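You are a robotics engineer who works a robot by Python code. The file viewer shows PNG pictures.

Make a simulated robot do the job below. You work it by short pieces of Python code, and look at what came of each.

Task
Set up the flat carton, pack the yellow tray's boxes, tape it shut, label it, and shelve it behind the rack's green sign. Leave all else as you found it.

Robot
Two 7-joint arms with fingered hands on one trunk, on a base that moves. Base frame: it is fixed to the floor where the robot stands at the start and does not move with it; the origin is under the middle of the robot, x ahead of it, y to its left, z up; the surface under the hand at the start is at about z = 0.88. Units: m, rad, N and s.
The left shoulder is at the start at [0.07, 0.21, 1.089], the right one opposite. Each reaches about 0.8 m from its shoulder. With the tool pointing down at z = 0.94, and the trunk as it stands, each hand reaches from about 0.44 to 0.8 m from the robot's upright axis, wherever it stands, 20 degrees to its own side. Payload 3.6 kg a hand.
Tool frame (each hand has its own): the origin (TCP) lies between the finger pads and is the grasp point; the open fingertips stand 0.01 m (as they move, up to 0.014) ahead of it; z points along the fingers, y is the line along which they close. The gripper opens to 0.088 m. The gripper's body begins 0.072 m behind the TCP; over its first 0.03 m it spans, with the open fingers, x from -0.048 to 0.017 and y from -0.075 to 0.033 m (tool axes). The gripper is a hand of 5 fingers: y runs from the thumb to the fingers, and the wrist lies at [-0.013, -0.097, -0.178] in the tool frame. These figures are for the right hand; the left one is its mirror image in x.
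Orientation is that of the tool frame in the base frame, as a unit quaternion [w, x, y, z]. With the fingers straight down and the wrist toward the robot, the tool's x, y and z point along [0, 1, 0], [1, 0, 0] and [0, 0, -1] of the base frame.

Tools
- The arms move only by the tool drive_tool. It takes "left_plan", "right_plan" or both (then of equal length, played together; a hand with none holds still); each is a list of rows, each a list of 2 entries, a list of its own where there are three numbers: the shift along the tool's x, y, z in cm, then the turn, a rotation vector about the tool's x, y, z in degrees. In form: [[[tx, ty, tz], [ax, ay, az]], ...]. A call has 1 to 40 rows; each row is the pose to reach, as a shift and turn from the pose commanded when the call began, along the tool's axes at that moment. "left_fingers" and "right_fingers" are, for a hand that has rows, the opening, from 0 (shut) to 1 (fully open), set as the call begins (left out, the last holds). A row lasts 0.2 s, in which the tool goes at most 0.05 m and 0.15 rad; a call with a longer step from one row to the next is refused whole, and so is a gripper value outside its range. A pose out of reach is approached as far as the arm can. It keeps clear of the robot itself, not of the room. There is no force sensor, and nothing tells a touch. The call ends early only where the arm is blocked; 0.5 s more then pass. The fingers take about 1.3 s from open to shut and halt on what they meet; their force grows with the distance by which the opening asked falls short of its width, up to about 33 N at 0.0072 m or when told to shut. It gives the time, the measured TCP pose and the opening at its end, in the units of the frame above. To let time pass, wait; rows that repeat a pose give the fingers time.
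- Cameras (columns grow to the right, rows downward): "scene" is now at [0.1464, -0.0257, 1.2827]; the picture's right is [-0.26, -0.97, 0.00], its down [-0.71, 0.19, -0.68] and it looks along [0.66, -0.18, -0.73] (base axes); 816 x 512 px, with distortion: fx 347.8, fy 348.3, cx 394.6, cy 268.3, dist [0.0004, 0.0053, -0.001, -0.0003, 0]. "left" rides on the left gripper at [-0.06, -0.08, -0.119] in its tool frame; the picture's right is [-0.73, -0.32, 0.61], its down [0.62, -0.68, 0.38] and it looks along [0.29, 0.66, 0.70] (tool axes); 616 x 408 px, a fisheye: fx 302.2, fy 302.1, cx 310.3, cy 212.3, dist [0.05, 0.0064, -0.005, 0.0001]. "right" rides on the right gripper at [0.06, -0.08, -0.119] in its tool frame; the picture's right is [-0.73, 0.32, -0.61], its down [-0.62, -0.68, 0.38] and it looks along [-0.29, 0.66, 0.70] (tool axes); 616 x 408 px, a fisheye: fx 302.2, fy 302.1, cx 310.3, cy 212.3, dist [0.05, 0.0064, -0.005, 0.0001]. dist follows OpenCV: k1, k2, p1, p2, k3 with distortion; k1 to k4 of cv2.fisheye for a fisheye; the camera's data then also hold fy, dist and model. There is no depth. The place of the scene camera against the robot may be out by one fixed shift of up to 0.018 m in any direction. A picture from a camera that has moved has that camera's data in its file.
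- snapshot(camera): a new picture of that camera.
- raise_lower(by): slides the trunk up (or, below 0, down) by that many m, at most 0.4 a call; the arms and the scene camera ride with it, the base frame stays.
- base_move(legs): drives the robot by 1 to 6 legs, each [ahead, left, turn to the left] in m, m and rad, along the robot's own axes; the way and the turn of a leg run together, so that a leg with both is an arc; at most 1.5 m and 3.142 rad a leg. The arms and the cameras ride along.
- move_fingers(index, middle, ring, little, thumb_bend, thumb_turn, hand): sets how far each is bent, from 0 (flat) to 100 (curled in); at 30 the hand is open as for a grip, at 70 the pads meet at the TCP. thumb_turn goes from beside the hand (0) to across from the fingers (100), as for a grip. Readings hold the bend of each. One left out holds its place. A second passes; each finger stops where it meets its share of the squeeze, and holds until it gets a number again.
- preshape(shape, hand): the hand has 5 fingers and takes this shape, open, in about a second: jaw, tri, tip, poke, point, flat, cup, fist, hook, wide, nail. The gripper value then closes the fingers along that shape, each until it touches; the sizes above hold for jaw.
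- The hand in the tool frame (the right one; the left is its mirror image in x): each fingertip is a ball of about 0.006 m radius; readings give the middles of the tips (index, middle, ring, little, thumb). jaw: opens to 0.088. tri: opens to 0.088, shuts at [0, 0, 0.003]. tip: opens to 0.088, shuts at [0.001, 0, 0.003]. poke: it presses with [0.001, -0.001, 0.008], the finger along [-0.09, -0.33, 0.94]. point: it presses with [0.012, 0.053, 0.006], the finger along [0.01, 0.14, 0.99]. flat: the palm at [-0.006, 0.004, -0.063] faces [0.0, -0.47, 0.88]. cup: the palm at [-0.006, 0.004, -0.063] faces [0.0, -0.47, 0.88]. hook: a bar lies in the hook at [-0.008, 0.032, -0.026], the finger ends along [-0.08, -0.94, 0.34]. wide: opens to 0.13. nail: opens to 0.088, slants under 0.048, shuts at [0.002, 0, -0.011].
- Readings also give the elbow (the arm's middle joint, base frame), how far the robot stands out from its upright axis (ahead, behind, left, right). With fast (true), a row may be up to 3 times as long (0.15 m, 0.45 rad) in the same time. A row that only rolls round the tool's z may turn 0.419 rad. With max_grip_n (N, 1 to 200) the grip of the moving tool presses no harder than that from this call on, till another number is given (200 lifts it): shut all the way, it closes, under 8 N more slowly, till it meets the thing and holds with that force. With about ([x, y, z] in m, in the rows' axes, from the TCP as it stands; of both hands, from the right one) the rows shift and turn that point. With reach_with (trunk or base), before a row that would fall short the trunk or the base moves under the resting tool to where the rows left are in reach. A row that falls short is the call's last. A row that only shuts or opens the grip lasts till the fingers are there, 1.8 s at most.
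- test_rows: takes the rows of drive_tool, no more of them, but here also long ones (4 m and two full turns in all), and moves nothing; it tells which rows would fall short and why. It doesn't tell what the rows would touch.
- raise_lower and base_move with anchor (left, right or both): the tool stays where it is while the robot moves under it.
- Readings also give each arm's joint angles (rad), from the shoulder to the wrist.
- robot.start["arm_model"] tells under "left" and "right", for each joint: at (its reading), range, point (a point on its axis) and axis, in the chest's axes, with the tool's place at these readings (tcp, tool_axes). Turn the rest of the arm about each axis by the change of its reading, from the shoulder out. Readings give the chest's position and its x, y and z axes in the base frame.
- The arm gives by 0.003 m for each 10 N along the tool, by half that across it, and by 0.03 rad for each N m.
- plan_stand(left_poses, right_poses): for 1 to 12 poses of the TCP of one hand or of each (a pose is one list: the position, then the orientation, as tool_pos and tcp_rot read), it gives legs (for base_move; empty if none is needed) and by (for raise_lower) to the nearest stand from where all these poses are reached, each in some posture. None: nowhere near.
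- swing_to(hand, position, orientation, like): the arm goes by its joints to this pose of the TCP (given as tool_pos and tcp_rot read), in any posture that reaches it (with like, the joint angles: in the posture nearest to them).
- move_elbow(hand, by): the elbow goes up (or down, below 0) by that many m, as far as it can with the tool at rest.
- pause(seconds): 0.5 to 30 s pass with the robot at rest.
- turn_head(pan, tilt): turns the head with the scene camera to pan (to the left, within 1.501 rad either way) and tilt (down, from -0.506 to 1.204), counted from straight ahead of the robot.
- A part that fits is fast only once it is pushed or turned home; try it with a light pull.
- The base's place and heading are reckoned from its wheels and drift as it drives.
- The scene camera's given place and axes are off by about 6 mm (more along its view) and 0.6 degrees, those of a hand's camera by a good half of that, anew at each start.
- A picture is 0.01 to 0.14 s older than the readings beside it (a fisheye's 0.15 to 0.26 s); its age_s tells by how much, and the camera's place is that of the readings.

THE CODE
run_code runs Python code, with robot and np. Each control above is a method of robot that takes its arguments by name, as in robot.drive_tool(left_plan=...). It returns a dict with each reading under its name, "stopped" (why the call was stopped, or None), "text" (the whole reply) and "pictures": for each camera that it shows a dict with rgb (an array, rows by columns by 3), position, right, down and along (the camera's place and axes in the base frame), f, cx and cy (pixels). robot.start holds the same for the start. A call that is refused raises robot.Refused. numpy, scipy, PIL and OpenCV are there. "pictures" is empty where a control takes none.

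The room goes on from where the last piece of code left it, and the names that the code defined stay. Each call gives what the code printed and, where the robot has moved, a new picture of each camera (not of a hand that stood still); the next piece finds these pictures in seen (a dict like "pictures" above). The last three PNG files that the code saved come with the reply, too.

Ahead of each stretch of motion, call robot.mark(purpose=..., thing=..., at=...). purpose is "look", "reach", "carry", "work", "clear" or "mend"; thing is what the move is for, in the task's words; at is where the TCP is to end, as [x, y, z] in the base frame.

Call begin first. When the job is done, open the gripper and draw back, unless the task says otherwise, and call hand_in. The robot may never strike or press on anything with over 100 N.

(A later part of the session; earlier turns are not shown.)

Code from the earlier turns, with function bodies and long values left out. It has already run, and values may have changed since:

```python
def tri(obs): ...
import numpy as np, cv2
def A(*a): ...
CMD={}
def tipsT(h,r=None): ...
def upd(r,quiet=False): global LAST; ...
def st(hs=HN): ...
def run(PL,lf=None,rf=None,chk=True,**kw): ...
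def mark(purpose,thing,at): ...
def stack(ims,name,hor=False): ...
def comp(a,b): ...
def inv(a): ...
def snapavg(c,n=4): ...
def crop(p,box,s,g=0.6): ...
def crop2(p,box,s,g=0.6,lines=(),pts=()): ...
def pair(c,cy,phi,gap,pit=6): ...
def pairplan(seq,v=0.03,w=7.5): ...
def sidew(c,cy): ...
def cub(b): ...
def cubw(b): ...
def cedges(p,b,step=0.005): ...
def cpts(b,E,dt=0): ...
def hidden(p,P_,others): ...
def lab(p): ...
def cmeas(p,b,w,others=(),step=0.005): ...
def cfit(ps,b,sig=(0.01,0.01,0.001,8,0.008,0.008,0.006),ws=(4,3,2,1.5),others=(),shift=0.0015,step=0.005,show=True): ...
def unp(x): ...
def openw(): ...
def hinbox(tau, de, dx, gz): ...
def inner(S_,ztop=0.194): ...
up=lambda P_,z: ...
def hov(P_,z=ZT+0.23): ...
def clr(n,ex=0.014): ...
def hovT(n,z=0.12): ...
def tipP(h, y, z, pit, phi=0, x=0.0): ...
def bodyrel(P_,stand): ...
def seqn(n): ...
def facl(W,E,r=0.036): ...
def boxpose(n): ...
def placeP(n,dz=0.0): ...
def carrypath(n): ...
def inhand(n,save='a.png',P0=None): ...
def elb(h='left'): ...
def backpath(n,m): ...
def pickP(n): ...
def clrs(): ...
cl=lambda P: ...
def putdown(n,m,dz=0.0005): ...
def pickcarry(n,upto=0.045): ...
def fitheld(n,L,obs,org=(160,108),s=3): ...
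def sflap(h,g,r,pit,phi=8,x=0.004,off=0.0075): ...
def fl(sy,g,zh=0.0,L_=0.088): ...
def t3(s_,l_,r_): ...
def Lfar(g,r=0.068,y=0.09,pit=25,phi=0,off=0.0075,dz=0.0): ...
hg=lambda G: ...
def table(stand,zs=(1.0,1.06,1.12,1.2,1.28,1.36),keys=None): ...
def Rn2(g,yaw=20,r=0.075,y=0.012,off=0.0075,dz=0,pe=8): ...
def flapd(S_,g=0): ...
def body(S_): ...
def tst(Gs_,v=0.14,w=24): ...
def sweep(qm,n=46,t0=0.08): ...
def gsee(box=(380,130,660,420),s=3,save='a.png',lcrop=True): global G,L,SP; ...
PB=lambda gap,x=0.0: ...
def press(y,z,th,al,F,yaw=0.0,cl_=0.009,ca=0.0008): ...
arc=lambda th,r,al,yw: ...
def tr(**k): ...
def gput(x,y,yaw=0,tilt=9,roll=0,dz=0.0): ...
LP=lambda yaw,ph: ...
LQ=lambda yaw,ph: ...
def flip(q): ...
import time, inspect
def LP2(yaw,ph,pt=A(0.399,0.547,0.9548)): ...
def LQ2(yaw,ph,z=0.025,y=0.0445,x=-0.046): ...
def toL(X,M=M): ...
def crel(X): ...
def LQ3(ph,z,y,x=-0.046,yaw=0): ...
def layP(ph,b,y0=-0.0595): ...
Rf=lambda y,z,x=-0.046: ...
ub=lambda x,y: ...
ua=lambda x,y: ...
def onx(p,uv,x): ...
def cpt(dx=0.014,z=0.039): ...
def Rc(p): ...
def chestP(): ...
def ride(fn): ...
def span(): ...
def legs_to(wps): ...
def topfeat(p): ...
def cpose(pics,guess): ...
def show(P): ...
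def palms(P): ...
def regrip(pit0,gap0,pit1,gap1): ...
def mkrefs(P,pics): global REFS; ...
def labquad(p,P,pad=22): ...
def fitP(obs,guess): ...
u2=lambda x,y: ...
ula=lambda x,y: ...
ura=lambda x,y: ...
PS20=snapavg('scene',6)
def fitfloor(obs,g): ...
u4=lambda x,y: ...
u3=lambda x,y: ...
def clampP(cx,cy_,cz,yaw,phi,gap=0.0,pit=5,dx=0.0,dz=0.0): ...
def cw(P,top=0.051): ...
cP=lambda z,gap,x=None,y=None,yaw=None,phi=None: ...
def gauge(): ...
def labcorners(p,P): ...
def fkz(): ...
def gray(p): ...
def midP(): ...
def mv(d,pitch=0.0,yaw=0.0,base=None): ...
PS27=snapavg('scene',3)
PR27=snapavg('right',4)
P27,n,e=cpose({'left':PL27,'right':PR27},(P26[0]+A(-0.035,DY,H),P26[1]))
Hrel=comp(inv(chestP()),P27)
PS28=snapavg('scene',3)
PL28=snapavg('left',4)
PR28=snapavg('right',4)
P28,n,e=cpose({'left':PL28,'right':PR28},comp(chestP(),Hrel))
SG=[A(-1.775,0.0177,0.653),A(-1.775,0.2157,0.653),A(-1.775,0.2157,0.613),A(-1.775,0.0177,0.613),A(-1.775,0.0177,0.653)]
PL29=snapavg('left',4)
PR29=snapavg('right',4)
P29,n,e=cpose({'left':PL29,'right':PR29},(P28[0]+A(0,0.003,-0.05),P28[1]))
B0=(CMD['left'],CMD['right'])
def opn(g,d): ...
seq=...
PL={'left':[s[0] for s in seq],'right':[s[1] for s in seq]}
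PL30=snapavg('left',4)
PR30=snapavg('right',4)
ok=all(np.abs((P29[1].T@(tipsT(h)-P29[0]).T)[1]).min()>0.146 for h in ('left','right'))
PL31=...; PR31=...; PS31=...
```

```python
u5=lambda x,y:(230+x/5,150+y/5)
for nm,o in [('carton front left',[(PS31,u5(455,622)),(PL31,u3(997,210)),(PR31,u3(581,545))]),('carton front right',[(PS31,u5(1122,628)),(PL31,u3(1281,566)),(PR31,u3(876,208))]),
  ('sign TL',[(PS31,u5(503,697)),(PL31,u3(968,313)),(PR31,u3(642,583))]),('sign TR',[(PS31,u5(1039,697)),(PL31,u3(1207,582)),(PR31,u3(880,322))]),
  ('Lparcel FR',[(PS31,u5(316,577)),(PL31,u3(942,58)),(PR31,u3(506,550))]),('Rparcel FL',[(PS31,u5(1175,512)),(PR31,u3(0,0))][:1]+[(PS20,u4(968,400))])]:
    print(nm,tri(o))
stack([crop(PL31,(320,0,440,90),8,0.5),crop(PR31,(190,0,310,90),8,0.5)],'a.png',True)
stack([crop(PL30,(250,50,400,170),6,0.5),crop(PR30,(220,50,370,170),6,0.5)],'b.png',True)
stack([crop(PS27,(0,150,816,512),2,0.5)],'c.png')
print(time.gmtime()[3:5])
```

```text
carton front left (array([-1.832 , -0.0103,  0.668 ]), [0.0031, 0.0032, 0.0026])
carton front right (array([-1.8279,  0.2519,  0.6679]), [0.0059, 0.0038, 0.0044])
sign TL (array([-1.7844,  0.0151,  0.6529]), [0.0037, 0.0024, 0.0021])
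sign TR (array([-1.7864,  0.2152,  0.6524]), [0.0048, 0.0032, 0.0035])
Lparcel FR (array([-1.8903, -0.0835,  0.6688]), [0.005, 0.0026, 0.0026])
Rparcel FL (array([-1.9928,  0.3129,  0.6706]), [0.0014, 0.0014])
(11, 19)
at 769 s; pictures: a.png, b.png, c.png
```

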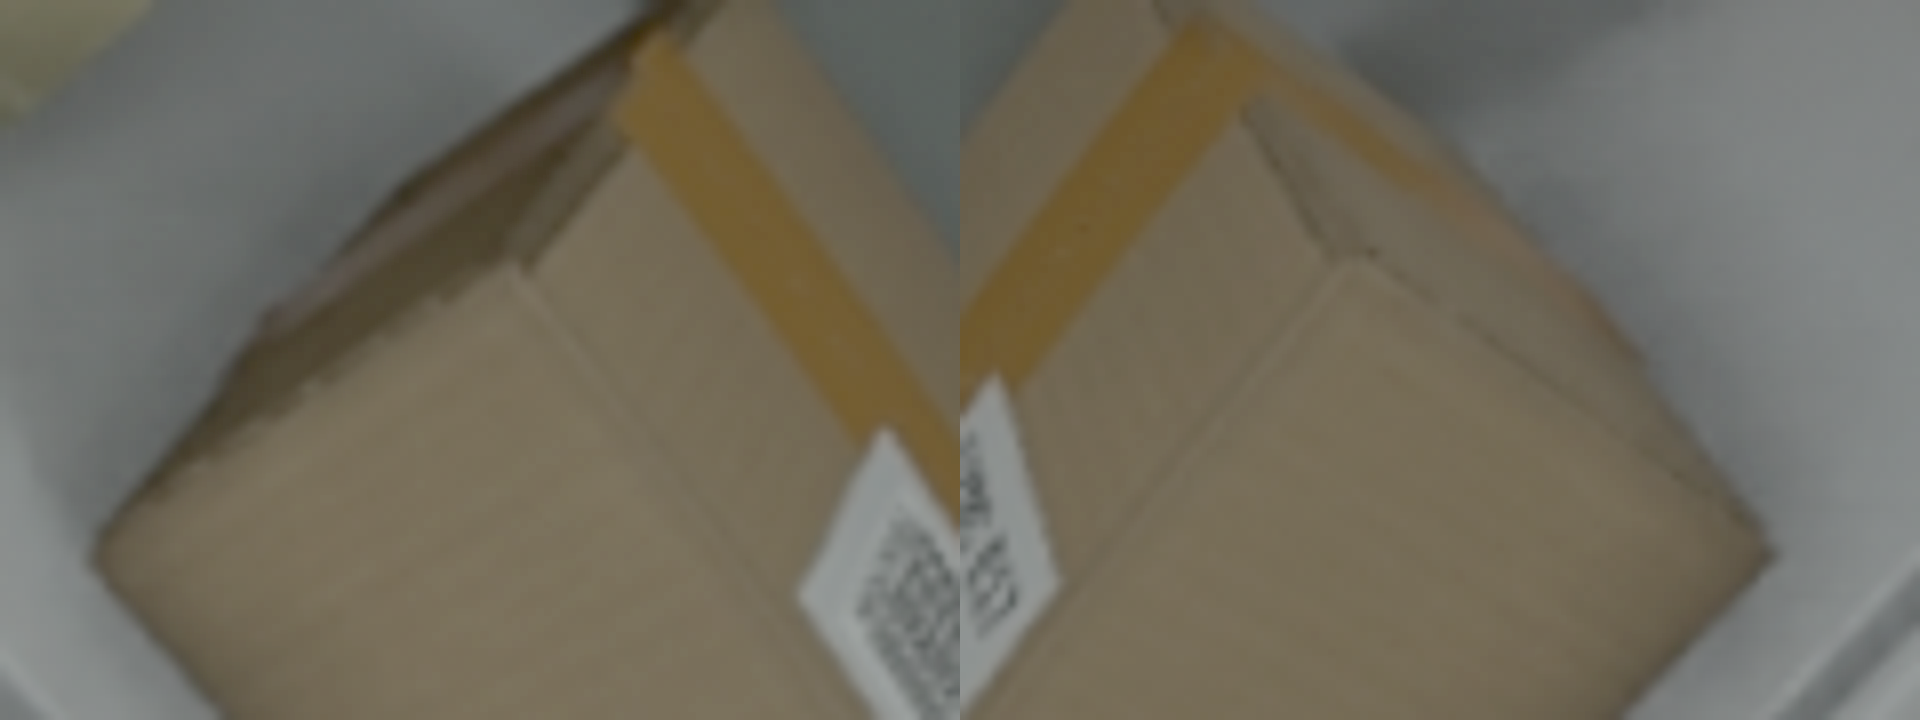

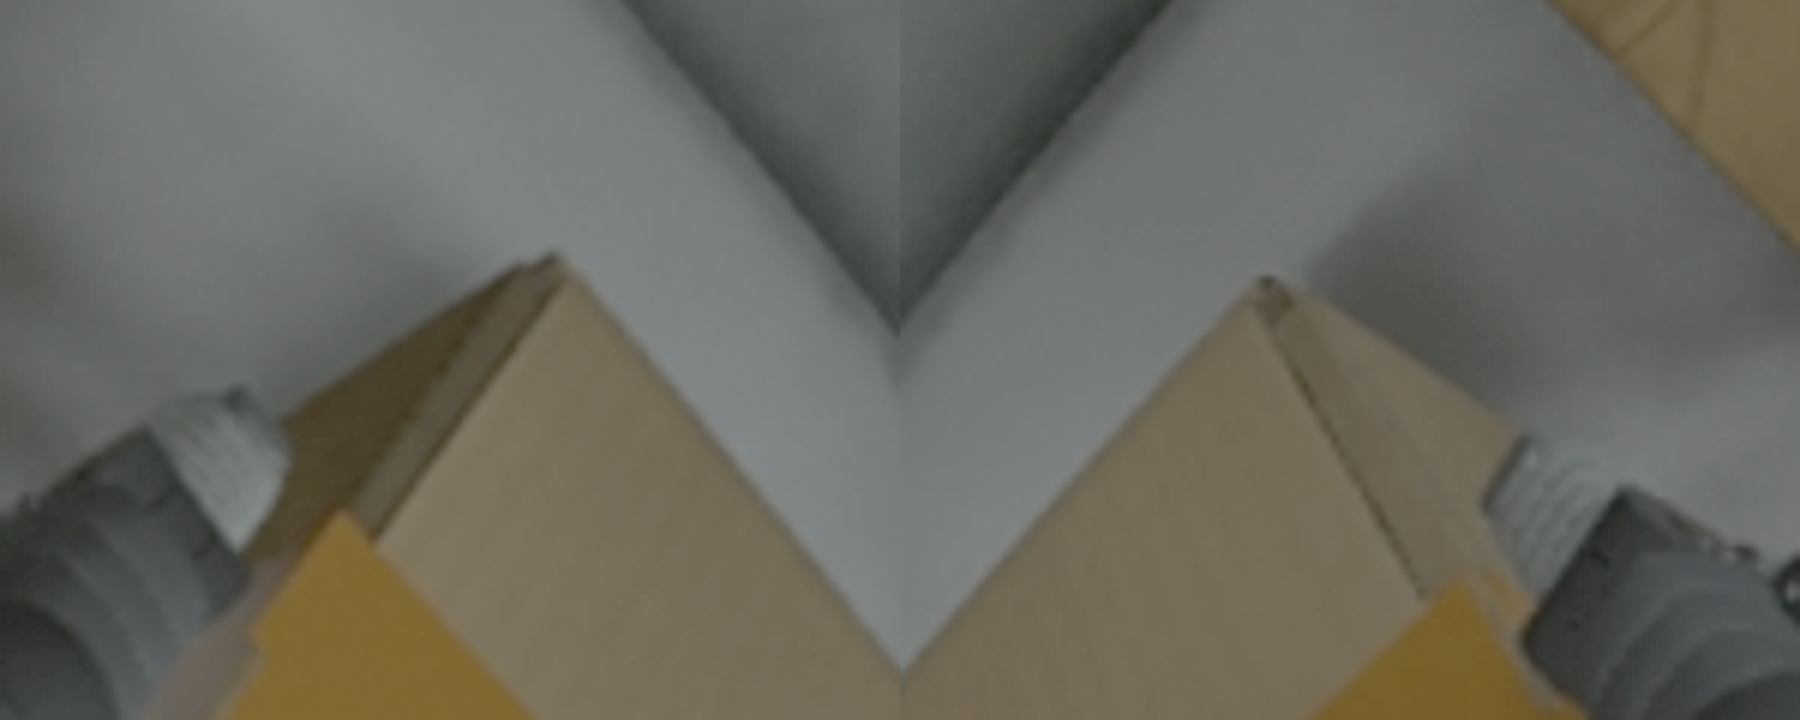

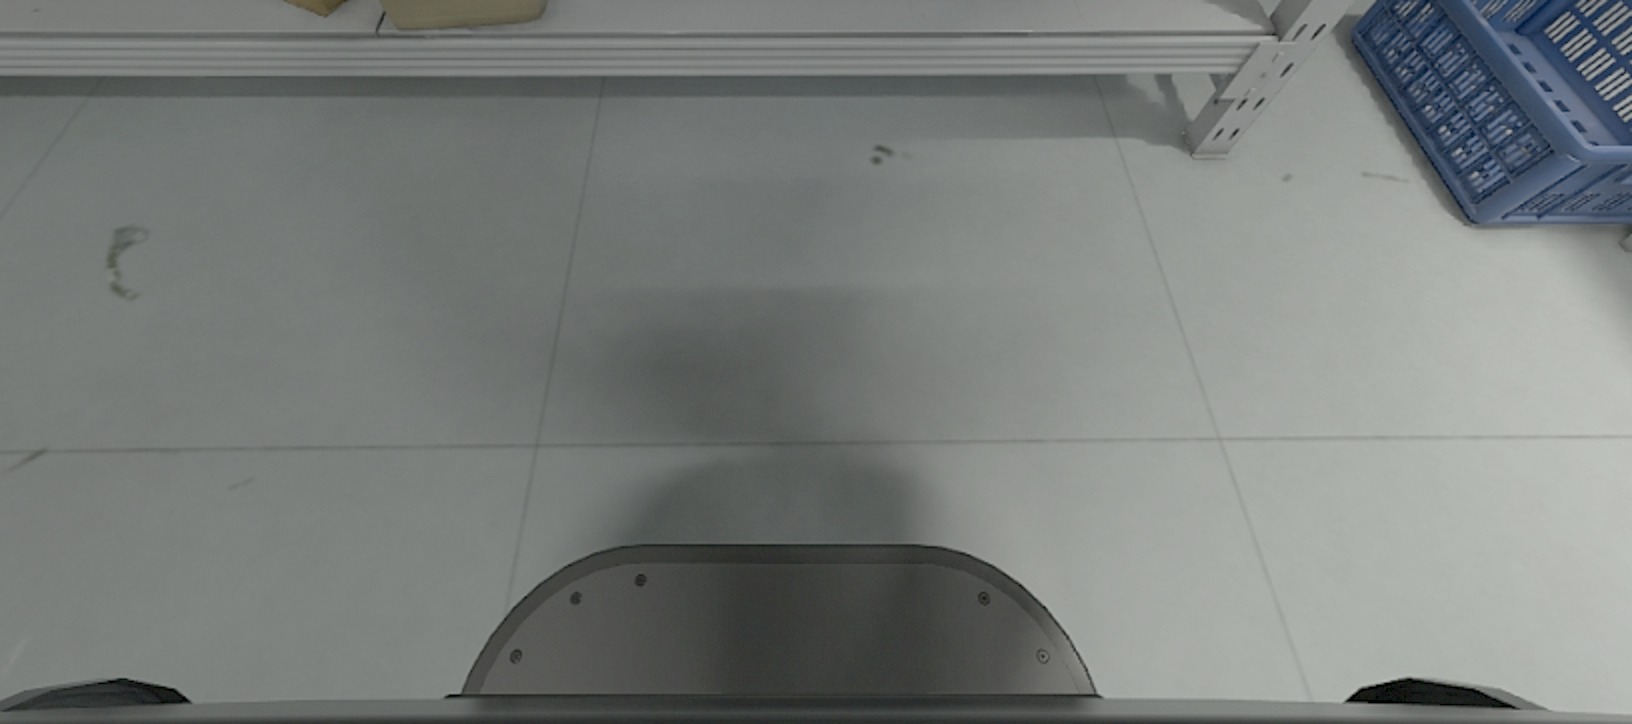

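Request:
hand_in()

```text
Handed in.
```

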